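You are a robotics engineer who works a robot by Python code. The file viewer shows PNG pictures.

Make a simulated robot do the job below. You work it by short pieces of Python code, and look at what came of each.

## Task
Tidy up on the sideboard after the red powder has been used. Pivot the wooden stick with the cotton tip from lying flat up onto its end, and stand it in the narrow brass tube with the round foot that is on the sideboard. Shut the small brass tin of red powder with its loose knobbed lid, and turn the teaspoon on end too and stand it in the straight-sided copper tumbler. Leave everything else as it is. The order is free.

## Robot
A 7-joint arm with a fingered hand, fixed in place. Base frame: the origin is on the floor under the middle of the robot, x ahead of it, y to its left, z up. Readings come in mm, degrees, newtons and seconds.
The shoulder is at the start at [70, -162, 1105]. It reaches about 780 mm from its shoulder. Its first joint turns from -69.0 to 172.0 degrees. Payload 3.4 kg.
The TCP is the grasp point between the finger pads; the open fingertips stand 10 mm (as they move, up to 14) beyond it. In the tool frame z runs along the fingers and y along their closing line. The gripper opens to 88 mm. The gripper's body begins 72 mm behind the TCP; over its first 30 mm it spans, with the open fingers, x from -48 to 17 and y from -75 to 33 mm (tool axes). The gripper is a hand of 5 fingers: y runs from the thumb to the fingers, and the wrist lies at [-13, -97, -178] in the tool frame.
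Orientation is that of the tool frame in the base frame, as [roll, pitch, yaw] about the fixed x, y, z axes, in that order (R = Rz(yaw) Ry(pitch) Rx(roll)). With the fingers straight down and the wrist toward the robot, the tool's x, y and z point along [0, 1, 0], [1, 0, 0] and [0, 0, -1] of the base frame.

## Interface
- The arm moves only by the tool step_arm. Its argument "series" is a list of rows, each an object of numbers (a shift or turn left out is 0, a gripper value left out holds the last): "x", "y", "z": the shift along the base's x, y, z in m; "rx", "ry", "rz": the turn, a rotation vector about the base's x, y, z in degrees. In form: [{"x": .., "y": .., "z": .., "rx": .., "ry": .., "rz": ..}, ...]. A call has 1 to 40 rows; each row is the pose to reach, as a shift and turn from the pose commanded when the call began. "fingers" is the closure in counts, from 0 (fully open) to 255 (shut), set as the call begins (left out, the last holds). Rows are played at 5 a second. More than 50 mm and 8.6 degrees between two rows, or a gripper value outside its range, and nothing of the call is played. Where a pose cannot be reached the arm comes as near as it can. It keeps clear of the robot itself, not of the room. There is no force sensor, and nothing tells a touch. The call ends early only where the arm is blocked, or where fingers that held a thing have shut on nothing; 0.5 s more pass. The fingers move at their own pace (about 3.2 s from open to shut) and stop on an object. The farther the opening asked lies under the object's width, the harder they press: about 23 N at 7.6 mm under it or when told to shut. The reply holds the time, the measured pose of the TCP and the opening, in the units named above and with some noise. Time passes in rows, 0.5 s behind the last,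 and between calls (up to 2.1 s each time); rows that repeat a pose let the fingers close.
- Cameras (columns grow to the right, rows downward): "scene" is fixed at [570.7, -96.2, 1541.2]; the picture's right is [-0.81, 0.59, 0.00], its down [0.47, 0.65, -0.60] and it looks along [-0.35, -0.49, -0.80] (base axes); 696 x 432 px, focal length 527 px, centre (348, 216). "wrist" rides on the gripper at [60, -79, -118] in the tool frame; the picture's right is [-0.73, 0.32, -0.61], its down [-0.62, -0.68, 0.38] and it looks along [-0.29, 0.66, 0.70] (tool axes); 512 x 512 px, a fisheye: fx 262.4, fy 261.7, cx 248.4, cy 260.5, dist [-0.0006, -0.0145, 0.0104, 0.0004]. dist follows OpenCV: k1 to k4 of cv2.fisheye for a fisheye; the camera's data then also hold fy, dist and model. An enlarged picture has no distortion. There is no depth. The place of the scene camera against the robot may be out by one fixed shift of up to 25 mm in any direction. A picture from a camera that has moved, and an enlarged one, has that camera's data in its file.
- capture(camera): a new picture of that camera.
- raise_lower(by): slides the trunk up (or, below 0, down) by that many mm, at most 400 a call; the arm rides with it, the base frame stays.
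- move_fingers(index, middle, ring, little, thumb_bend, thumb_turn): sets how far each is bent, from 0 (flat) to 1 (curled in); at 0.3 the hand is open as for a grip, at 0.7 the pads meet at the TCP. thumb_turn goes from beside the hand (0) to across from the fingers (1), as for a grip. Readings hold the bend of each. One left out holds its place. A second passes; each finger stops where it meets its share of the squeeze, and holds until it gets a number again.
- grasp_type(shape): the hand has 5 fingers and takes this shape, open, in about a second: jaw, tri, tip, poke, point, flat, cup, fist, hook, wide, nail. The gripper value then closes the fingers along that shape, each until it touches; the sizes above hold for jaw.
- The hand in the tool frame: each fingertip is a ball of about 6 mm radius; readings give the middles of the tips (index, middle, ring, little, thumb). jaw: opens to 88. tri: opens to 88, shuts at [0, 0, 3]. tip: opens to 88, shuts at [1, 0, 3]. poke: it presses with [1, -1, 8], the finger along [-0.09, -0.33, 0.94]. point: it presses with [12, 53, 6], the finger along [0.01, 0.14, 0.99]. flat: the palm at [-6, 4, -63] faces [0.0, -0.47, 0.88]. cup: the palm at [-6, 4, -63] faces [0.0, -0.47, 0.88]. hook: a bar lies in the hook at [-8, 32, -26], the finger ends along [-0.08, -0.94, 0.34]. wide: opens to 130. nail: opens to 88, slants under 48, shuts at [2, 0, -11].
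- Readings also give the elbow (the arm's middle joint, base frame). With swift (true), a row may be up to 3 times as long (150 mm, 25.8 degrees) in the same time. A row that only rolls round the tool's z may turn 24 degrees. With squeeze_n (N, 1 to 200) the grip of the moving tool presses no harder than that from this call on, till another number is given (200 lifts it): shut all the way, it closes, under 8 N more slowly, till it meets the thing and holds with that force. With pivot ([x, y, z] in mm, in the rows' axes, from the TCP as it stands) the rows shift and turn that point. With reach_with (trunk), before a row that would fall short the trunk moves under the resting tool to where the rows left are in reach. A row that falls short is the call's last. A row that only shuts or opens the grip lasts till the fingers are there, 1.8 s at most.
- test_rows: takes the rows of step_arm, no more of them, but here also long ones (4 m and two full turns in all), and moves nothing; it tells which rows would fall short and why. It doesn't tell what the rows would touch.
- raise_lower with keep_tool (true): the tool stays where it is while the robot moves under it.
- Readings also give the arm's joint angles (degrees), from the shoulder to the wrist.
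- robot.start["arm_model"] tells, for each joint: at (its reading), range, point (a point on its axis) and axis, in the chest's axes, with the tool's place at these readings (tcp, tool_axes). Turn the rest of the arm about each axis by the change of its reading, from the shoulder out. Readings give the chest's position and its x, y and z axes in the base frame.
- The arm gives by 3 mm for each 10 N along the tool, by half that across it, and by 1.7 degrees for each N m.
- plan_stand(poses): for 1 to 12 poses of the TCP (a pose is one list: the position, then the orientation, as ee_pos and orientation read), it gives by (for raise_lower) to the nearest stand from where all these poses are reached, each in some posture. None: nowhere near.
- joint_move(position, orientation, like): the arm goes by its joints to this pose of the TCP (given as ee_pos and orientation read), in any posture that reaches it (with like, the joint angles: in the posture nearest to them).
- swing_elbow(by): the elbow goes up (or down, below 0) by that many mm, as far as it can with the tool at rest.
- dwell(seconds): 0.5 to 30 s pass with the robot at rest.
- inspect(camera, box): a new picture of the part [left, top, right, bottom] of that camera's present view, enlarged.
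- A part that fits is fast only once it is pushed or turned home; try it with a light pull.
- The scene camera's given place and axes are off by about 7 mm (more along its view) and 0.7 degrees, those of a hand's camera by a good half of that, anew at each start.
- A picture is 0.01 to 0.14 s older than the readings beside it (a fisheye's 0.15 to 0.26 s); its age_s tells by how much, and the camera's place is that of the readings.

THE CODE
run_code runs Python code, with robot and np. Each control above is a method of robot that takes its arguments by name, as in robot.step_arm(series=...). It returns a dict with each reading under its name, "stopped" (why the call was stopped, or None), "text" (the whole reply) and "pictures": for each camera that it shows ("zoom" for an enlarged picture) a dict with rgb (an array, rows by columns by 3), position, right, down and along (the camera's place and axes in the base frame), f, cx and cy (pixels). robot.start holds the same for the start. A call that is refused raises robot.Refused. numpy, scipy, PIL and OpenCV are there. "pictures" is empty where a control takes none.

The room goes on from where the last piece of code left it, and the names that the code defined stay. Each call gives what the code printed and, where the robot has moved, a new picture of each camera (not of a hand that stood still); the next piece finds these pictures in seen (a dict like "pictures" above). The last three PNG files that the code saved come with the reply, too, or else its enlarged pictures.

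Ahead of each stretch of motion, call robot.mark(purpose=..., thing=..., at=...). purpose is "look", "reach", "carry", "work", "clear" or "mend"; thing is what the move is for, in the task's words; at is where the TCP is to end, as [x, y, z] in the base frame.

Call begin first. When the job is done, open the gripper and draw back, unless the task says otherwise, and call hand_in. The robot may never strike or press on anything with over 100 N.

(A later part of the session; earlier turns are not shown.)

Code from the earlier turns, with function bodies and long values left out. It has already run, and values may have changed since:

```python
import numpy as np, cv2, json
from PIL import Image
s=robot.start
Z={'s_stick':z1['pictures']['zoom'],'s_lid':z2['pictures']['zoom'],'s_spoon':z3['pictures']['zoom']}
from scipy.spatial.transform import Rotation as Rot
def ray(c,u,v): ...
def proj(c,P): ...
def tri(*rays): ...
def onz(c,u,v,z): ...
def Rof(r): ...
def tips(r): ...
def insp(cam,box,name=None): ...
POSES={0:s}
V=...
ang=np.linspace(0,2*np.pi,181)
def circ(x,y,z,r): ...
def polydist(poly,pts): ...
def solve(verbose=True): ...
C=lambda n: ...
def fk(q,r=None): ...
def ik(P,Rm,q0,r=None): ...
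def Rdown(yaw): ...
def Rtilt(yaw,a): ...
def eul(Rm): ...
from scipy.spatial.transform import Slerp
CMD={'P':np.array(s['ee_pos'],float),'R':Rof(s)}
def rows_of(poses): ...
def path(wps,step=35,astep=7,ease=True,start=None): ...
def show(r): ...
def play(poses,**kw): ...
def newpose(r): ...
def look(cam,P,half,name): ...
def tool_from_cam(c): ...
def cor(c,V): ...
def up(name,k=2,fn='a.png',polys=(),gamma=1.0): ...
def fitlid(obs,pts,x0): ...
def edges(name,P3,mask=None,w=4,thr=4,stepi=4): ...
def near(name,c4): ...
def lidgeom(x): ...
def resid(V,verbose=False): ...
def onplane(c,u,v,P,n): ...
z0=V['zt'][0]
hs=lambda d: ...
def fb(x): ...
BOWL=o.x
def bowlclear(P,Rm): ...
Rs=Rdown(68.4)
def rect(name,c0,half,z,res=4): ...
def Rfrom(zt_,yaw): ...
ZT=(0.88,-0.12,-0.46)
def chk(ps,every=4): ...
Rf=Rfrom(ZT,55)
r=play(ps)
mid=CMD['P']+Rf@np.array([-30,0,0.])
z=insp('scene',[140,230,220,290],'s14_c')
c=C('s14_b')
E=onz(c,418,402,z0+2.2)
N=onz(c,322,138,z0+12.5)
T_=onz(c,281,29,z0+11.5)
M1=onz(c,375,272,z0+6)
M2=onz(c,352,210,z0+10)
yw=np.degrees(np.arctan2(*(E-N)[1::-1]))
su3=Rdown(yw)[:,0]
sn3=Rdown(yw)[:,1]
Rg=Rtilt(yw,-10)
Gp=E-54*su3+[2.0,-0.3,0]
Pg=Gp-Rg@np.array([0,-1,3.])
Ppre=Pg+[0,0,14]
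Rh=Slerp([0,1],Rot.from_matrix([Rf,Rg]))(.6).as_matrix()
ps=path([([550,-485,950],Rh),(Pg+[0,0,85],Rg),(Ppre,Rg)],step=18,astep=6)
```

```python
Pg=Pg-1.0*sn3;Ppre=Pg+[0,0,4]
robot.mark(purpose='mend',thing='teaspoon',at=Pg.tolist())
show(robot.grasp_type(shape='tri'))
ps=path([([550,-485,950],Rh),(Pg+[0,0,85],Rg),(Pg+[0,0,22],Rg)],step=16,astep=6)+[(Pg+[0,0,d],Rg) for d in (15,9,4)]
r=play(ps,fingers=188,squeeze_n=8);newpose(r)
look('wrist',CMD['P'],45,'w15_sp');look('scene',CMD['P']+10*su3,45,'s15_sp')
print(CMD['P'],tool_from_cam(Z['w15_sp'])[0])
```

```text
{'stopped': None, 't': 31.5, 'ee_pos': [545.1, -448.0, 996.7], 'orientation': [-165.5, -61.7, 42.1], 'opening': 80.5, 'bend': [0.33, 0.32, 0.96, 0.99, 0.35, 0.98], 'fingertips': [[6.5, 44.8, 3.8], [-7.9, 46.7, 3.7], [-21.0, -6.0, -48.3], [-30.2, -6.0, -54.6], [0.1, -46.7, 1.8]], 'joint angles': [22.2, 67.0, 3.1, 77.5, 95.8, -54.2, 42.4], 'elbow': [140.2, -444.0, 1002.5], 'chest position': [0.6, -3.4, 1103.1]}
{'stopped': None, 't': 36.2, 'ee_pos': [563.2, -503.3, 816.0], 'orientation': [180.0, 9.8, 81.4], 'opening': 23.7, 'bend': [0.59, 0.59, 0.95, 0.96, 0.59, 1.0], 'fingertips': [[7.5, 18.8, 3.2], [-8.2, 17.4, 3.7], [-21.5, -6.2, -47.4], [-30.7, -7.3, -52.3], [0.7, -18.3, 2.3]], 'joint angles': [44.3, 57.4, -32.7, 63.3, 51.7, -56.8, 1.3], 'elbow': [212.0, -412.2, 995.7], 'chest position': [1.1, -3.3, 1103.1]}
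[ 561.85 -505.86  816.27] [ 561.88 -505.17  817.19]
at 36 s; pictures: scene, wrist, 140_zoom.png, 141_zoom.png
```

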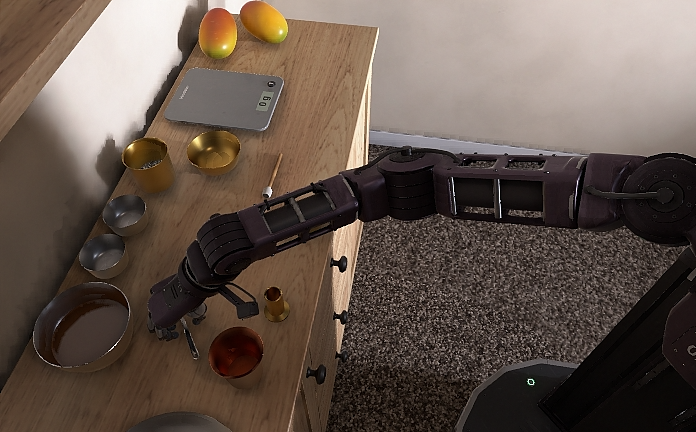

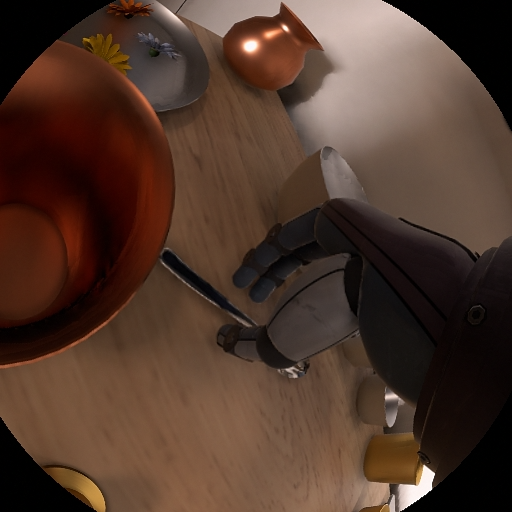

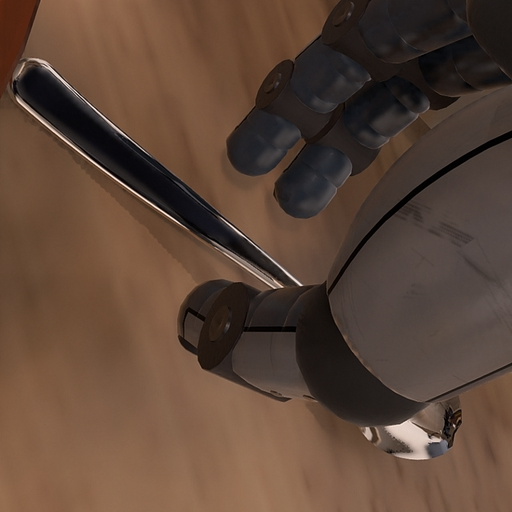

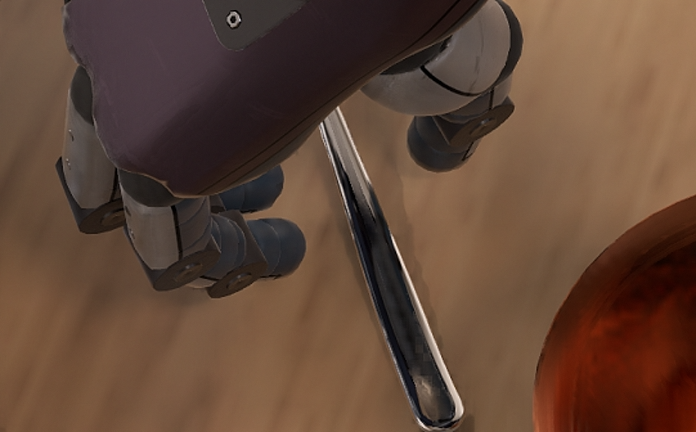

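```python
V['pn15']=np.zeros(6)
p15,R15=tool_from_cam(Z['w15'])
cw,cs=C('w15_sp'),C('s15_sp')
ft=np.array(r['fingertips'])
for lab,i,a,b in [('index',0,(252,150),(277,247)),('middle',1,(300,193),(256,184)),('thumb',4,(213,315),(439,141))]:
    P,e=tri(ray(cw,*a),ray(cs,*b));Q=onplane(cw,*a,p15+R15@ft[i],R15[:,1]);W=p15+R15@ft[i]
    print(lab,'tri',R15.T@(P-p15),'wrist only',R15.T@(Q-p15),'reading',ft[i],'scene off',R15.T@(onz(cs,*b,W[2])-W))
o1,d1=ray(cs,333,125);o2,d2=ray(cs,436,405);nn=np.cross(d1,d2)
for a in [(22,68),(70,115),(130,170),(190,216),(240,250),(285,281)]:
    P=onplane(cw,*a,o1,nn);print(a,P,R15.T@(P-p15),round((E-P)@su3,1))
```

```text
index tri [ 9.14 14.02 -0.92] wrist only [ 6.67 18.8   5.07] reading [ 7.5 18.8  3.2] scene off [ 0.11 -4.39 -0.02]
middle tri [-4.9  13.76 -0.2 ] wrist only [-7.55 17.4   4.4 ] reading [-8.2 17.4  3.7] scene off [ 2.11 -3.28 -0.37]
thumb tri [  2.98 -20.58  -1.94] wrist only [  1.08 -18.3    2.6 ] reading [  0.7 -18.3   2.3] scene off [ 0.49 -2.13 -0.08]
(22, 68) [ 566.78 -452.18  807.87] [53.95 -2.99 -0.02] -0.3
(70, 115) [ 565.2  -463.97  806.95] [42.39 -2.8   2.95] 11.6
(130, 170) [ 563.07 -479.36  806.75] [27.12 -2.63  5.84] 27.1
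(190, 216) [ 560.86 -493.88  809.15] [12.25 -2.67  6.01] 41.8
(240, 250) [ 559.   -505.38  812.52] [ 0.19 -2.81  4.71] 53.4
(285, 281) [ 557.26 -516.21  815.54] [-11.14  -2.93   3.63] 64.4
at 36 s; pictures: none, as the robot has not moved
```

```python
P1=CMD['P']+0.8*sn3-3*su3+[0,0,-6.0]
r=play(path([(P1,Rg)],step=3.5,ease=False));newpose(r)
look('wrist',CMD['P'],45,'w16_sp');look('scene',CMD['P']+10*su3,45,'s16_sp')
print(CMD['P'],tool_from_cam(Z['w16_sp'])[0])
```

```text
{'stopped': None, 't': 37.0, 'ee_pos': [562.8, -507.6, 810.6], 'orientation': [179.9, 9.8, 81.4], 'opening': 24.0, 'bend': [0.59, 0.59, 0.95, 0.96, 0.59, 1.0], 'fingertips': [[7.5, 18.8, 3.2], [-8.2, 17.4, 3.7], [-21.5, -6.2, -47.4], [-30.7, -7.3, -52.3], [0.7, -18.3, 2.3]], 'joint angles': [44.2, 57.0, -32.6, 61.8, 52.0, -55.6, 0.1], 'elbow': [211.8, -414.8, 991.9], 'chest position': [0.7, -2.9, 1103.1]}
[ 562.2  -508.95  810.27] [ 562.02 -508.42  811.63]
at 37 s; pictures: scene, wrist, 145_zoom.png, 146_zoom.png
```

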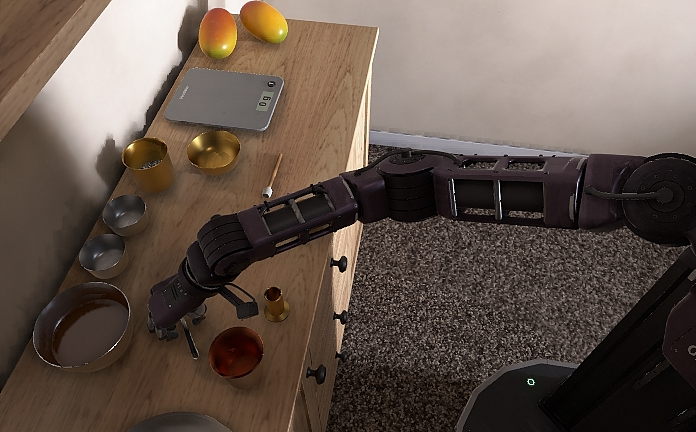

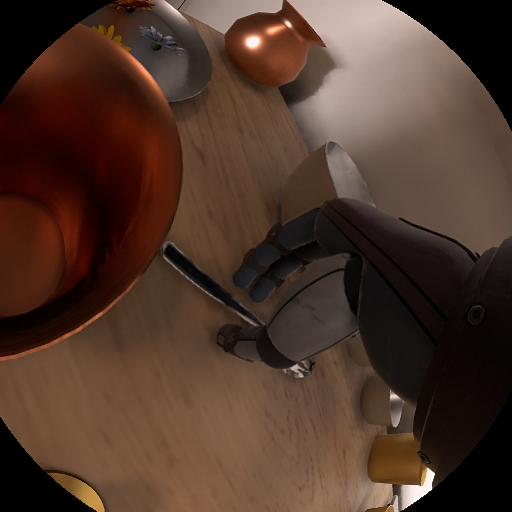

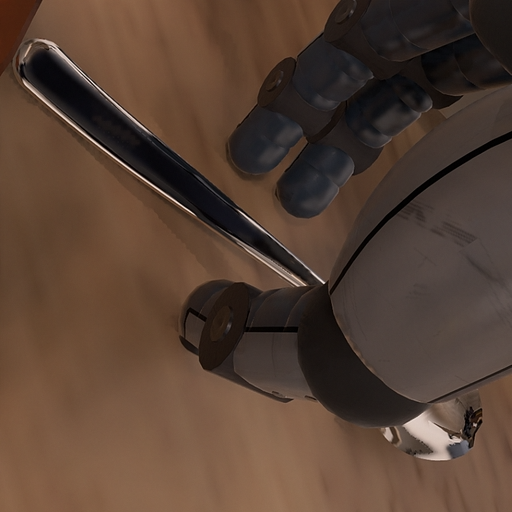

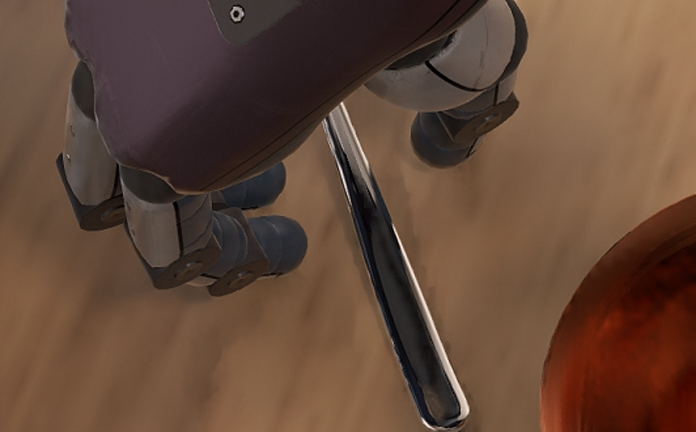

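```python
V['pn16']=np.zeros(6)
p15,R15=tool_from_cam(Z['w16'])
cw,cs=C('w16_sp'),C('s16_sp')
for lab,i,a,b in [('index',0,(254,148),(279,245)),('middle',1,(302,192),(258,181)),('thumb',4,(214,315),(442,137))]:
    P,e=tri(ray(cw,*a),ray(cs,*b));print(lab,'tri',R15.T@(P-p15))
o1,d1=ray(cs,337,122);o2,d2=ray(cs,441,405);nn=np.cross(d1,d2)
for a in [(28,48),(80,102),(140,155),(200,200),(260,244),(305,278)]:
    P=onplane(cw,*a,o1,nn);print(a,P,R15.T@(P-p15),round((E-P)@su3,1))
```

```text
index tri [ 9.42 14.12 -1.19]
middle tri [-4.7  13.82 -0.3 ]
thumb tri [  2.85 -20.33  -1.5 ]
(28, 48) [ 566.75 -452.95  808.36] [55.27 -3.55 -6.39] 0.4
(80, 102) [ 565.09 -465.58  806.92] [42.98 -3.32 -2.77] 13.2
(140, 155) [ 563.06 -479.82  807.49] [28.72 -3.22 -0.84] 27.5
(200, 200) [ 560.96 -493.32  810.21] [14.79 -3.29 -1.16] 41.2
(260, 244) [ 558.77 -507.33  813.34] [ 0.29 -3.37 -1.8 ] 55.4
(305, 278) [ 557.02 -518.65  815.55] [-11.38  -3.42  -1.99] 66.8
at 37 s; pictures: none, as the robot has not moved
```

```python
P1=CMD['P']+[0,0,-0.5]
r=play([(P1,Rg)]*6,fingers=255,squeeze_n=7);newpose(r)
look('wrist',CMD['P'],45,'w17_sp');look('scene',CMD['P']+10*su3,45,'s17_sp')
print(CMD['P'],tool_from_cam(Z['w17_sp'])[0])
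```

```text
{'stopped': None, 't': 39.7, 'ee_pos': [562.9, -507.1, 810.8], 'orientation': [180.0, 9.8, 81.4], 'opening': 2.5, 'bend': [0.7, 0.7, 1.0, 1.0, 0.68, 1.0], 'fingertips': [[8.4, 6.3, 3.4], [-8.0, 5.9, 3.4], [-21.1, -4.9, -54.0], [-31.3, -5.1, -59.9], [0.3, -8.9, 1.8]], 'joint angles': [44.3, 56.9, -32.7, 61.8, 51.9, -55.9, 0.2], 'elbow': [212.5, -413.9, 990.1], 'chest position': [-0.2, -1.9, 1102.4]}
[ 562.2  -508.95  809.77] [ 562.1  -508.41  812.8 ]
at 40 s; pictures: scene, wrist, 150_zoom.png, 151_zoom.png
```

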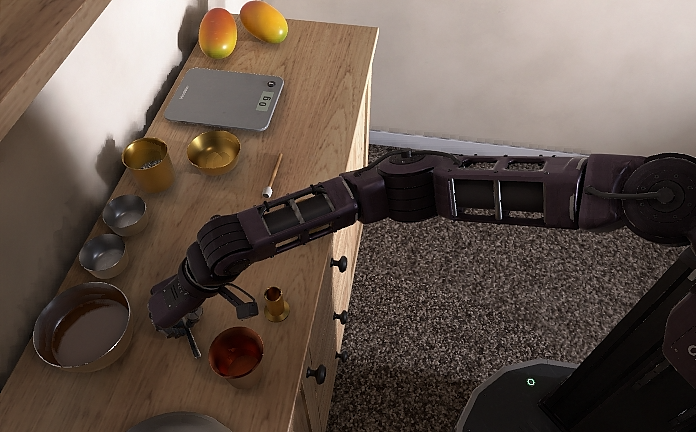

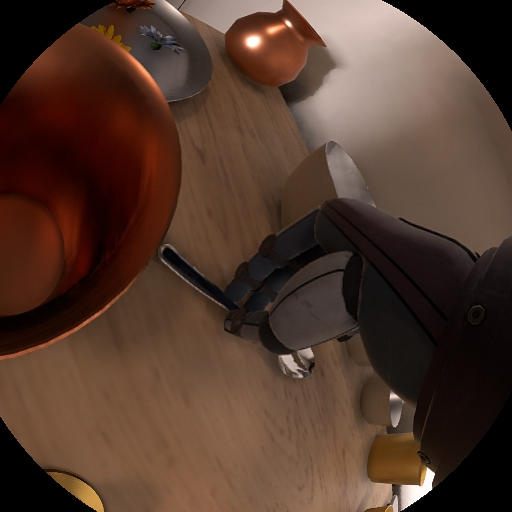

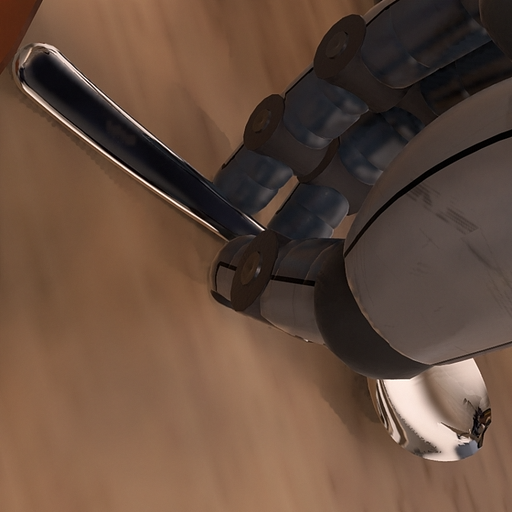

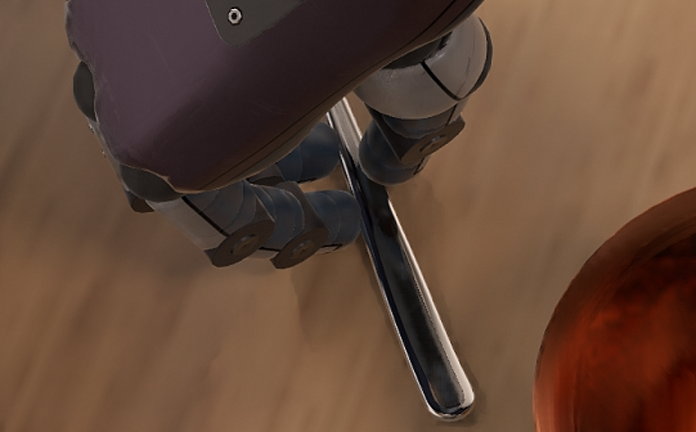

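```python
P0=CMD['P'].copy()
robot.mark(purpose='carry',thing='teaspoon',at=[531.0,-371.0,895.0])
r=play([(P0+[0,0,d],Rg) for d in (3,8,16,24,30)]);newpose(r)
look('wrist',CMD['P'],45,'w18_sp');look('scene',CMD['P']+10*su3,45,'s18_sp')
print(CMD['P'],tool_from_cam(Z['w18_sp'])[0])
```

```text
{'stopped': 'stopped in row 5: the held thing left the tool; the commanded pose is now the measured one', 't': 41.0, 'ee_pos': [563.6, -507.8, 839.0], 'orientation': [180.0, 9.8, 81.4], 'opening': 0.0, 'bend': [0.7, 0.71, 0.96, 0.97, 0.7, 1.0], 'fingertips': [[8.4, 3.5, 2.3], [-8.1, 1.2, 3.1], [-20.9, -5.9, -47.5], [-30.1, -6.4, -52.4], [-0.5, -4.4, 3.0]], 'joint angles': [46.5, 58.4, -32.2, 64.3, 52.3, -59.8, 0.6], 'elbow': [213.6, -417.6, 1000.8], 'chest position': [0.1, -2.4, 1102.4]}
t: 41.0
ee_pos: [563.6, -507.8, 839.0]
orientation: [180.0, 9.8, 81.4]
opening: 0.0
shape: tri
bend: [0.7, 0.71, 0.96, 0.97, 0.7, 1.0]
fingertips: [[8.4, 3.5, 2.3], [-8.1, 1.2, 3.1], [-20.9, -5.9, -47.5], [-30.1, -6.4, -52.4], [-0.5, -4.4, 3.0]]
joint angles: [46.5, 58.4, -32.2, 64.3, 52.3, -59.8, 0.6]
elbow: [213.6, -417.6, 1000.8]
joints allow a turn about the tool's z of: [50.0, -40.0]
trunk travel left (down, up): [-590.0, 350.0]
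chest position: [0.1, -2.4, 1102.4]
chest axes: [[1.0, 0.0, -0.0006], [0.0, 1.0, 0.0025], [0.0006, -0.0025, 1.0]]
stopped in row 5: the held thing left the tool; the commanded pose is now the measured one
[ 562.2  -508.95  839.77] [ 561.71 -508.8   840.15]
at 41 s; pictures: scene, wrist, 155_zoom.png, 156_zoom.png
```

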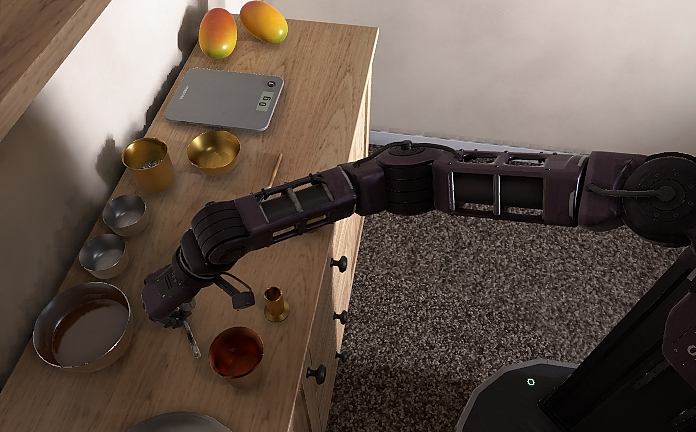

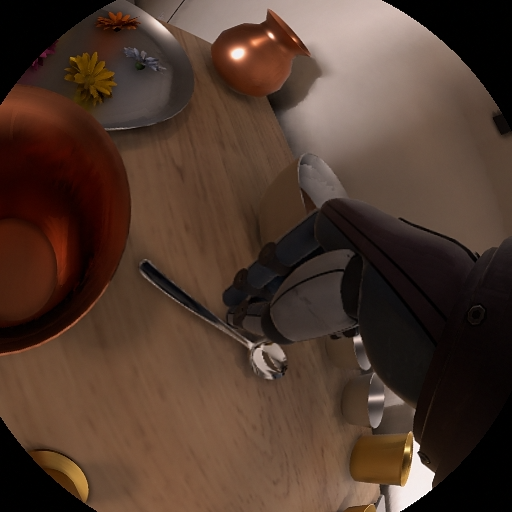

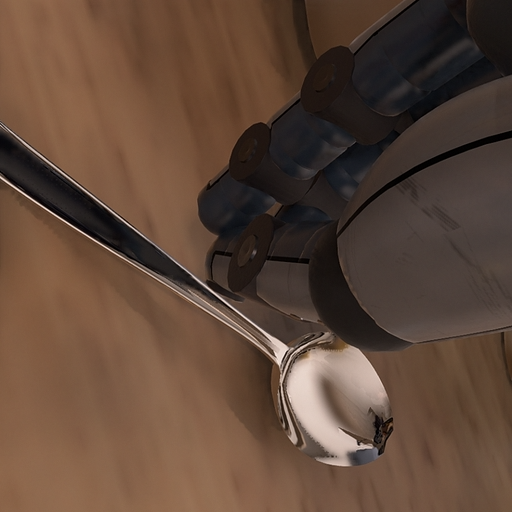

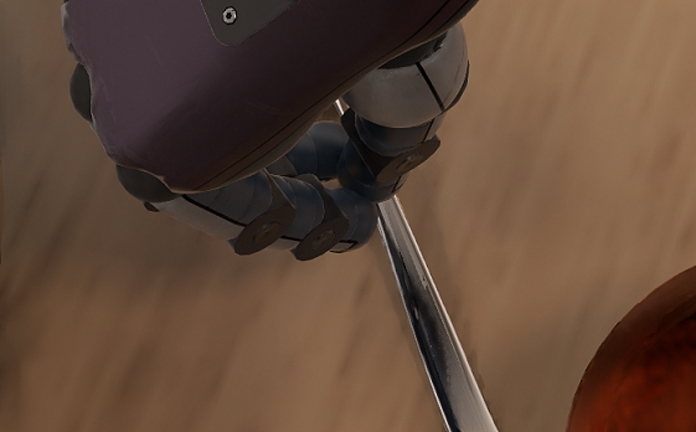

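```python
CMD['P']=np.array([562.4,-508.5,839.6])
def camT(name):
    c=dict(Z[name]);c['position']=pt_.copy();M=Mt0.copy()
    c['position']=c['position']+M@V['wdt'];M=M@Rot.from_rotvec(V['wdr'],degrees=True).as_matrix();c['right'],c['down'],c['along']=M.T;return c
c0=s['pictures']['wrist'];Mt0=Rof(s).T@np.array([c0['right'],c0['down'],c0['along']]).T;pt_=Rof(s).T@(c0['position']-np.array(s['ee_pos']))
ey=np.array([0,1.,0])
for a in [(100,122),(150,166),(200,200),(240,229)]: print('p17',onplane(camT('w17_sp'),*a,np.array([0,-1.4,0]),ey))
for a in [(100,178),(160,208),(200,228),(290,277),(315,290)]: print('p12',onplane(camT('w12_sp'),*a,np.array([0,-4.3,0]),ey))
def drawtips(name,fn,k=2,rad=6.5,gamma=.5,crop=None):
    im=(255*(Z[name]['rgb']/255.)**gamma).astype(np.uint8);im=cv2.resize(im,None,fx=k,fy=k,interpolation=cv2.INTER_CUBIC);c=camT(name)
    for i in (0,1,4):
        t=np.array(POSES[Z[name]['pose']]['fingertips'][i]);d=t-c['position'];d/=np.linalg.norm(d);a=np.cross(d,[1,0,0]);a/=np.linalg.norm(a);b=np.cross(d,a)
        for u in proj(c,t+rad*(np.outer(np.cos(ang),a)+np.outer(np.sin(ang),b)))[::4]: cv2.circle(im,(int((u[0]+.5)*k),int((u[1]+.5)*k)),1,(0,255,0),-1)
    if crop: im=im[crop[1]*k:crop[3]*k,crop[0]*k:crop[2]*k]
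    Image.fromarray(im).save(fn)
drawtips('w17_sp','a.png',3,crop=(100,80,400,380));drawtips('w16_sp','b.png',3,crop=(100,80,400,380))
look('wrist',E-70*su3+[0,0,8],35,'w18_b');up('w18_b',2,'c.png',gamma=.7)
```

```text
p17 [38.04 -1.4   3.59]
p17 [25.55 -1.4   5.21]
p17 [14.1  -1.4   4.12]
p17 [ 4.25 -1.4   3.73]
p12 [25.11 -4.3  -0.9 ]
p12 [14.72 -4.3  -4.67]
p12 [ 7.75 -4.3  -7.2 ]
p12 [ -8.84  -4.3  -12.03]
p12 [-13.39  -4.3  -13.52]
at 41 s; pictures: a.png, b.png, c.png
```

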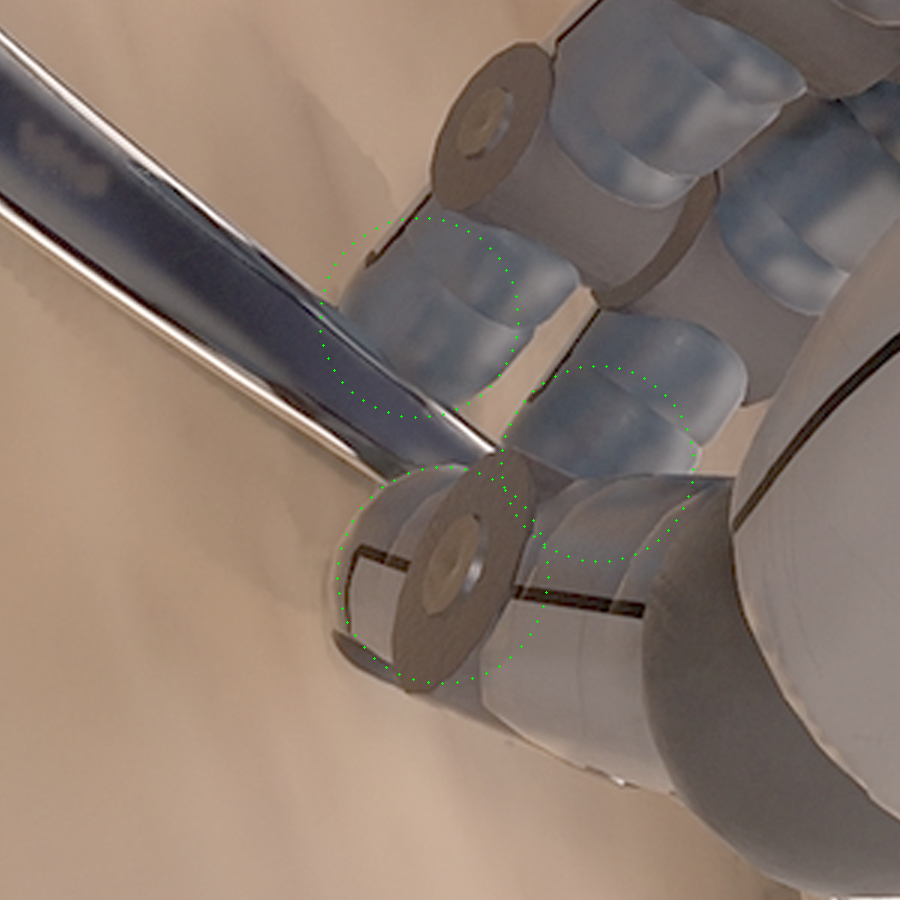

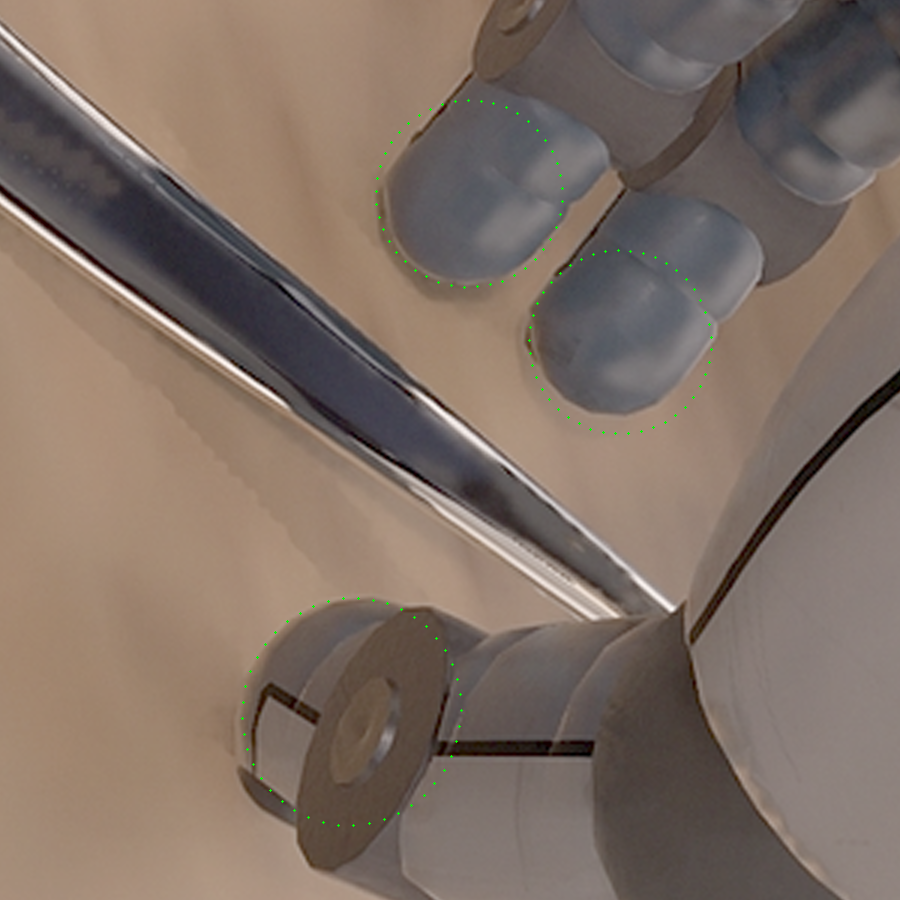

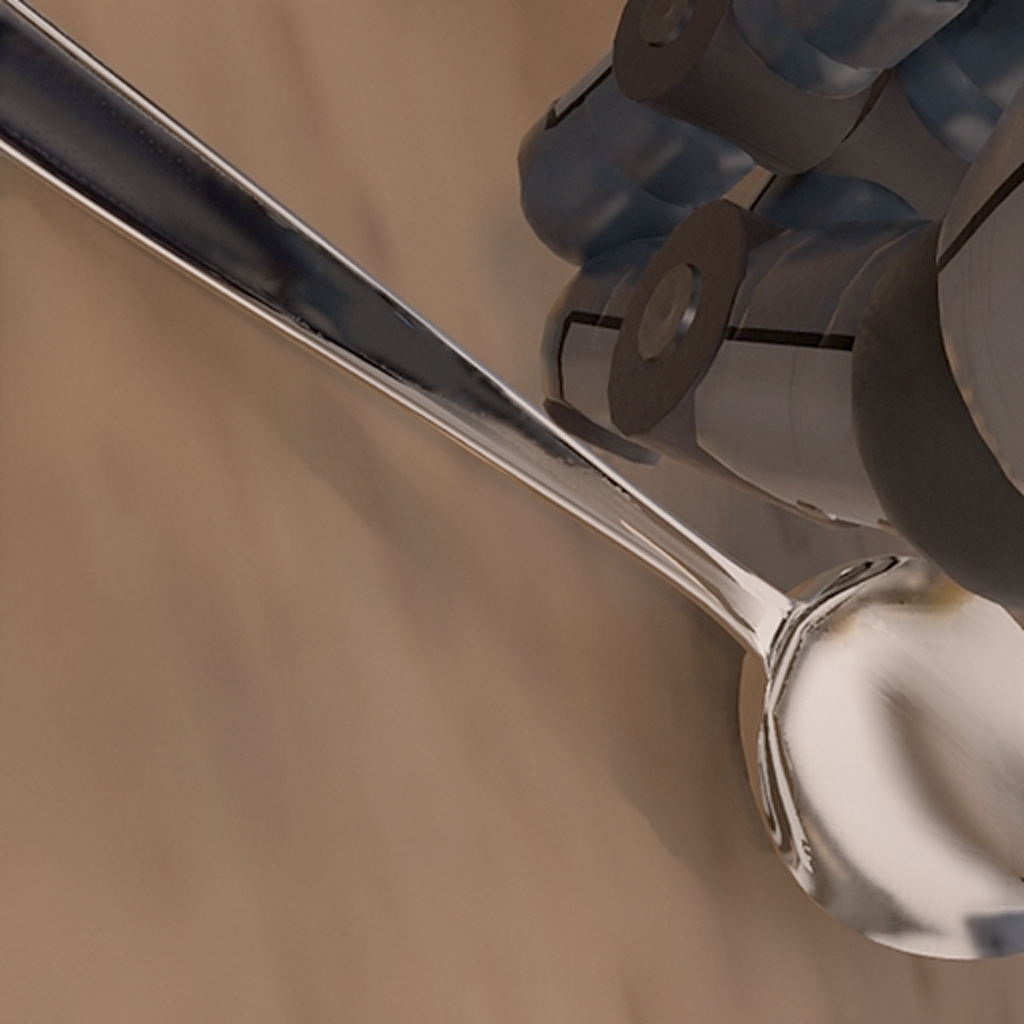

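```python
z=insp('scene',[165,318,225,368],'s18_b');z['pose']=18;up('s18_b',1,'a.png',gamma=.7)
V['pn17']=np.zeros(6);V['pn18']=np.zeros(6)
print('17',onz(C('s17_sp'),455,419,z0+2.2),onz(C('s17_sp'),378,215,z0+6))
print('18',onz(C('s18_sp'),461,425,z0+1.5),onz(C('s18_sp'),389,215,z0+7))
print('w17 end',onz(C('w17_sp'),22,50,z0+2.2),'w18 end',onz(C('w18'),141,261,z0+2.2))
print('w17 tip',onz(C('w17_sp'),478,440,z0+11.5),'w18 tip',onz(C('w18_sp'),383,445,z0+11.5))
im=(255*(Z['s17_sp']['rgb']/255.)**.5).astype(np.uint8)[80:290,250:480];Image.fromarray(cv2.resize(im,None,fx=4,fy=4,interpolation=cv2.INTER_CUBIC)).save('b.png')
im=(255*(Z['s12_sp']['rgb']/255.)**.5).astype(np.uint8)[120:330,270:500];Image.fromarray(cv2.resize(im,None,fx=4,fy=4,interpolation=cv2.INTER_CUBIC)).save('c.png')
```

```text
17 [ 565.29 -452.07  803.02] [ 559.03 -496.97  806.82]
18 [ 564.76 -465.86  802.32] [ 556.78 -513.01  807.82]
w17 end [ 568.62 -453.33  803.02] w18 end [ 568.87 -454.21  803.02]
w17 tip [ 549.14 -586.96  812.32] w18 tip [ 549.51 -592.19  812.32]
at 41 s; pictures: a.png, b.png, c.png
```

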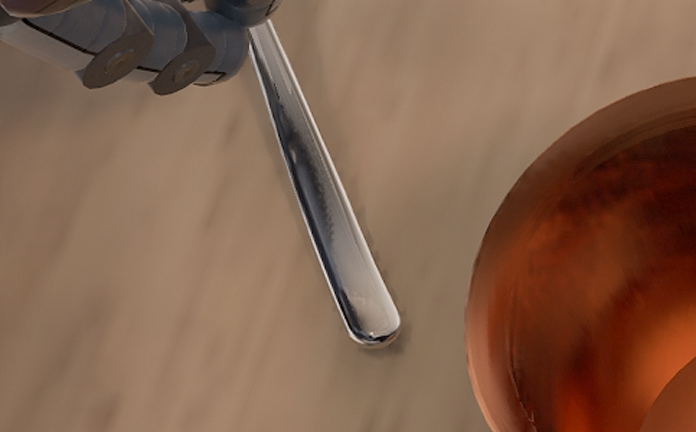

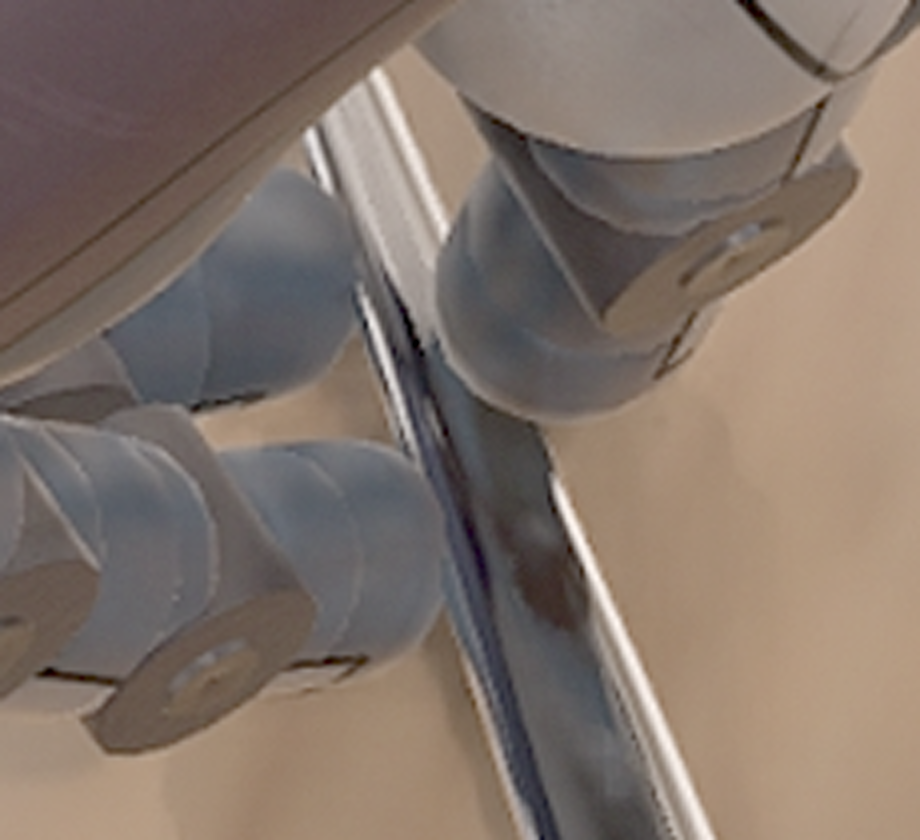

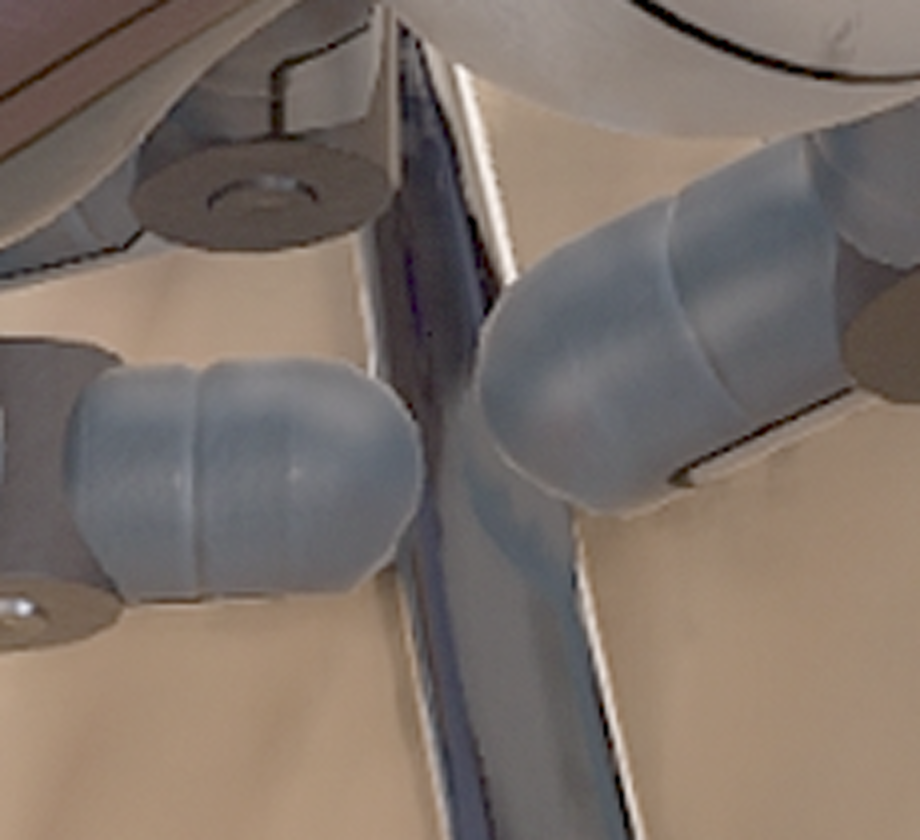

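```python
E=onz(C('s18_b'),380,348,z0+2.2);M2=onz(C('s18_b'),265,35,z0+8);print(E,M2,np.degrees(np.arctan2(*(E-M2)[1::-1])))
p16,R16=tool_from_cam(Z['w16'])
Q=onz(C('s16_sp'),57,165,848);print('middle PIP back',R16.T@(Q-p16),np.linalg.norm(Q[:2]+[-2.3,-14]-BOWL[:2])-BOWL[3])
Rg=Rtilt(81,-6)
Pg=np.array([559.6,-523.0,810.9])
robot.mark(purpose='mend',thing='teaspoon',at=Pg.tolist())
ps=path([(Pg+[0,0,20],Rg),(Pg,Rg)],step=6)
r=play(ps,fingers=205,squeeze_n=5);newpose(r)
look('wrist',CMD['P'],40,'w19_sp');look('scene',CMD['P']+10*su3,45,'s19_sp')
print(CMD['P'],tool_from_cam(Z['w19_sp'])[0])
```

```text
[ 564.86 -451.83  803.02] [ 555.73 -513.33  808.82] 81.55731706108116
middle PIP back [-10.03  42.21 -35.06] 15.785351972591187
{'stopped': None, 't': 43.0, 'ee_pos': [560.3, -521.3, 810.1], 'orientation': [-180.0, 6.1, 81.1], 'opening': 18.4, 'bend': [0.62, 0.62, 0.95, 0.96, 0.62, 1.0], 'fingertips': [[7.2, 13.9, 3.4], [-6.6, 15.4, 2.9], [-20.9, -5.9, -47.5], [-31.0, -7.4, -51.8], [0.2, -15.3, 1.7]], 'joint angles': [45.5, 56.4, -30.4, 55.5, 57.6, -55.1, -6.4], 'elbow': [219.8, -411.6, 993.3], 'chest position': [0.2, -2.3, 1102.4]}
[ 559.6 -523.   810.9] [ 561.22 -522.84  811.14]
at 43 s; pictures: scene, wrist, 163_zoom.png, 164_zoom.png
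```

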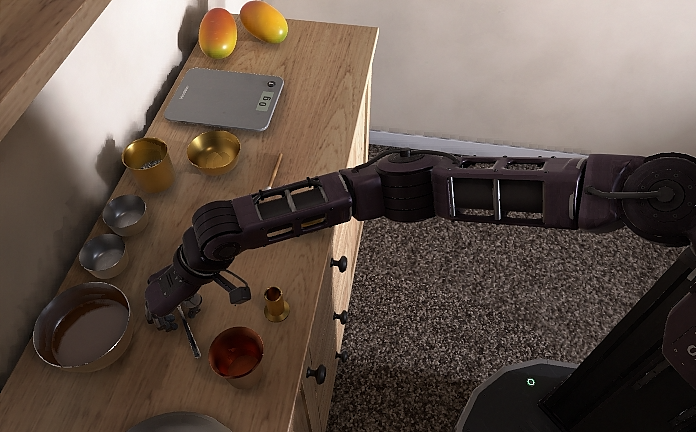

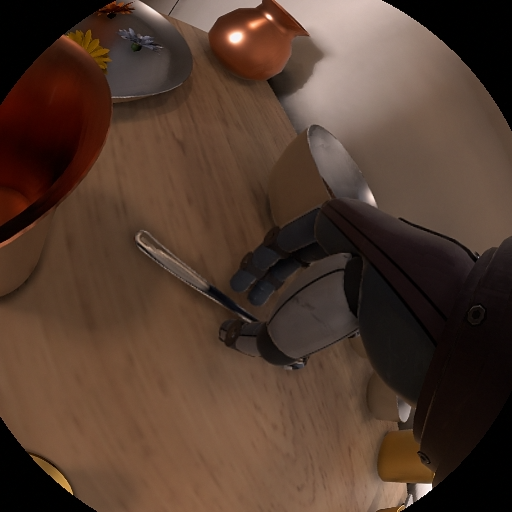

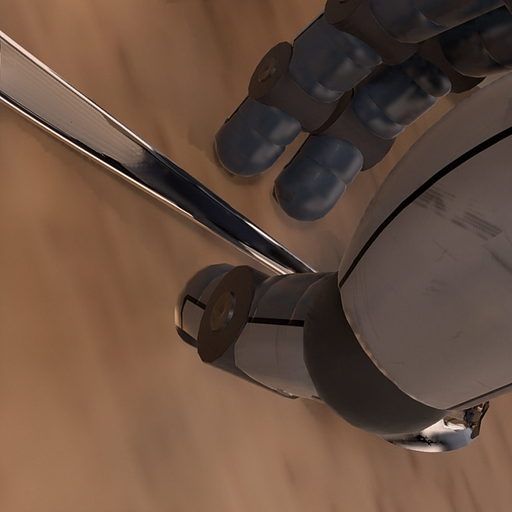

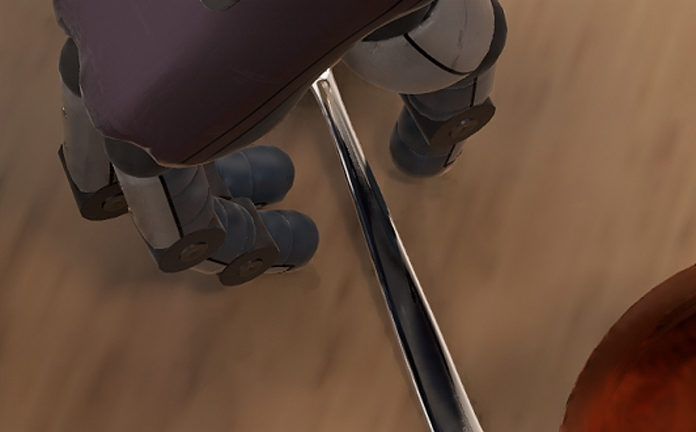

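```python
for a in [(100,135),(200,206),(250,240),(295,270)]: print(onplane(camT('w19_sp'),*a,np.array([0,-0.7,0]),ey))
r=play([(CMD['P']+[0,0,.3],Rg)]*6,fingers=255,squeeze_n=5);newpose(r)
look('wrist',CMD['P'],40,'w20_sp');look('scene',CMD['P']+10*su3,45,'s20_sp')
print(CMD['P'],tool_from_cam(Z['w20_sp'])[0])
```

```text
[30.79 -0.7   6.46]
[ 9.79 -0.7   5.26]
[-1.01 -0.7   4.24]
[-10.92  -0.7    3.15]
{'stopped': None, 't': 45.1, 'ee_pos': [560.7, -521.0, 810.2], 'orientation': [-180.0, 6.1, 81.1], 'opening': 0.2, 'bend': [0.71, 0.71, 1.0, 1.0, 0.72, 1.0], 'fingertips': [[7.3, 3.2, 2.4], [-7.4, 3.0, 1.9], [-21.3, -4.7, -53.1], [-30.8, -4.6, -57.8], [0.7, -4.1, 1.3]], 'joint angles': [45.6, 56.3, -30.4, 55.5, 57.5, -55.2, -6.4], 'elbow': [219.8, -411.6, 993.3], 'chest position': [0.2, -2.4, 1102.4]}
[ 559.6 -523.   811.2] [ 561.59 -522.5   811.2 ]
at 45 s; pictures: scene, wrist, 168_zoom.png, 169_zoom.png
```

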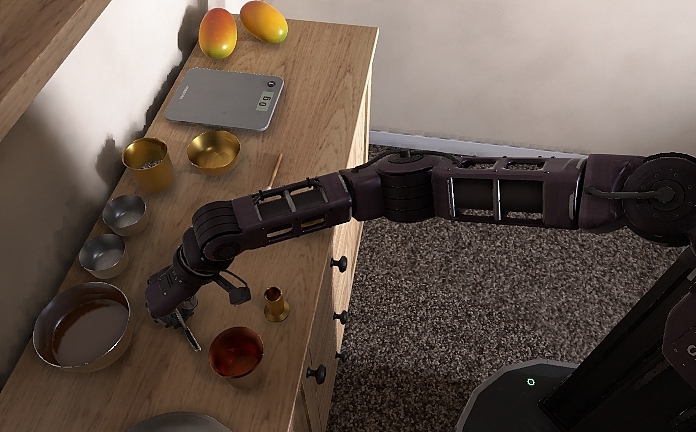

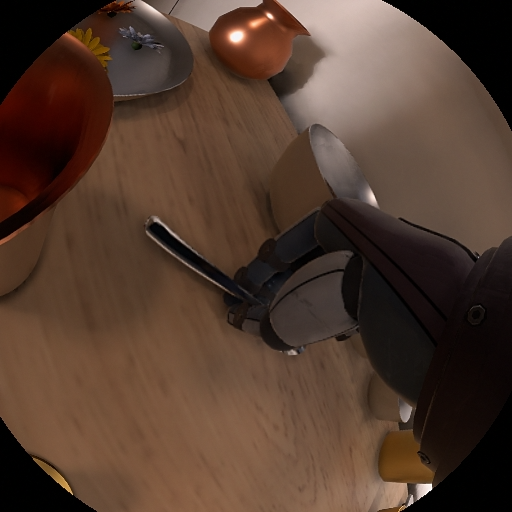

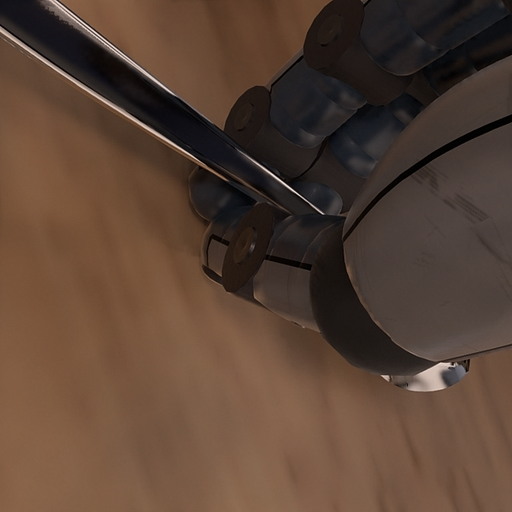

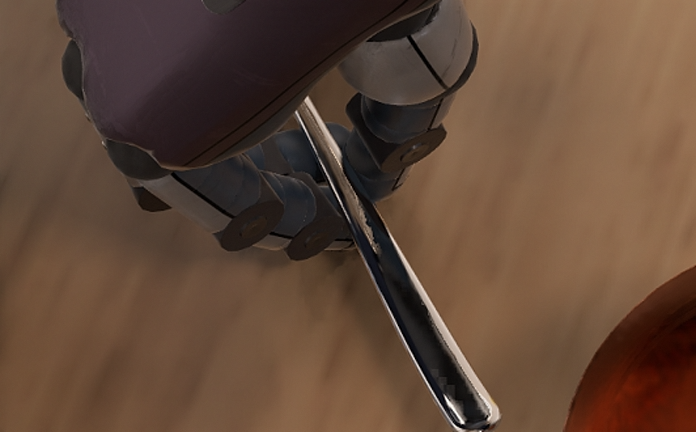

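```python
V['pn20']=np.zeros(6);V['pn19']=np.zeros(6)
z=insp('scene',[150,305,215,355],'s20_b');z['pose']=20;up('s20_b',2,'a.png',gamma=.5)
z=insp('wrist',[205,255,295,345],'w20_b');z['pose']=20;drawtips('w20_b','b.png',2,gamma=.45)
z=insp('wrist',[135,195,325,385],'w20_c');z['pose']=20;up('w20_c',2,'c.png',gamma=.6)
```

```text
at 45 s; pictures: a.png, b.png, c.png
```

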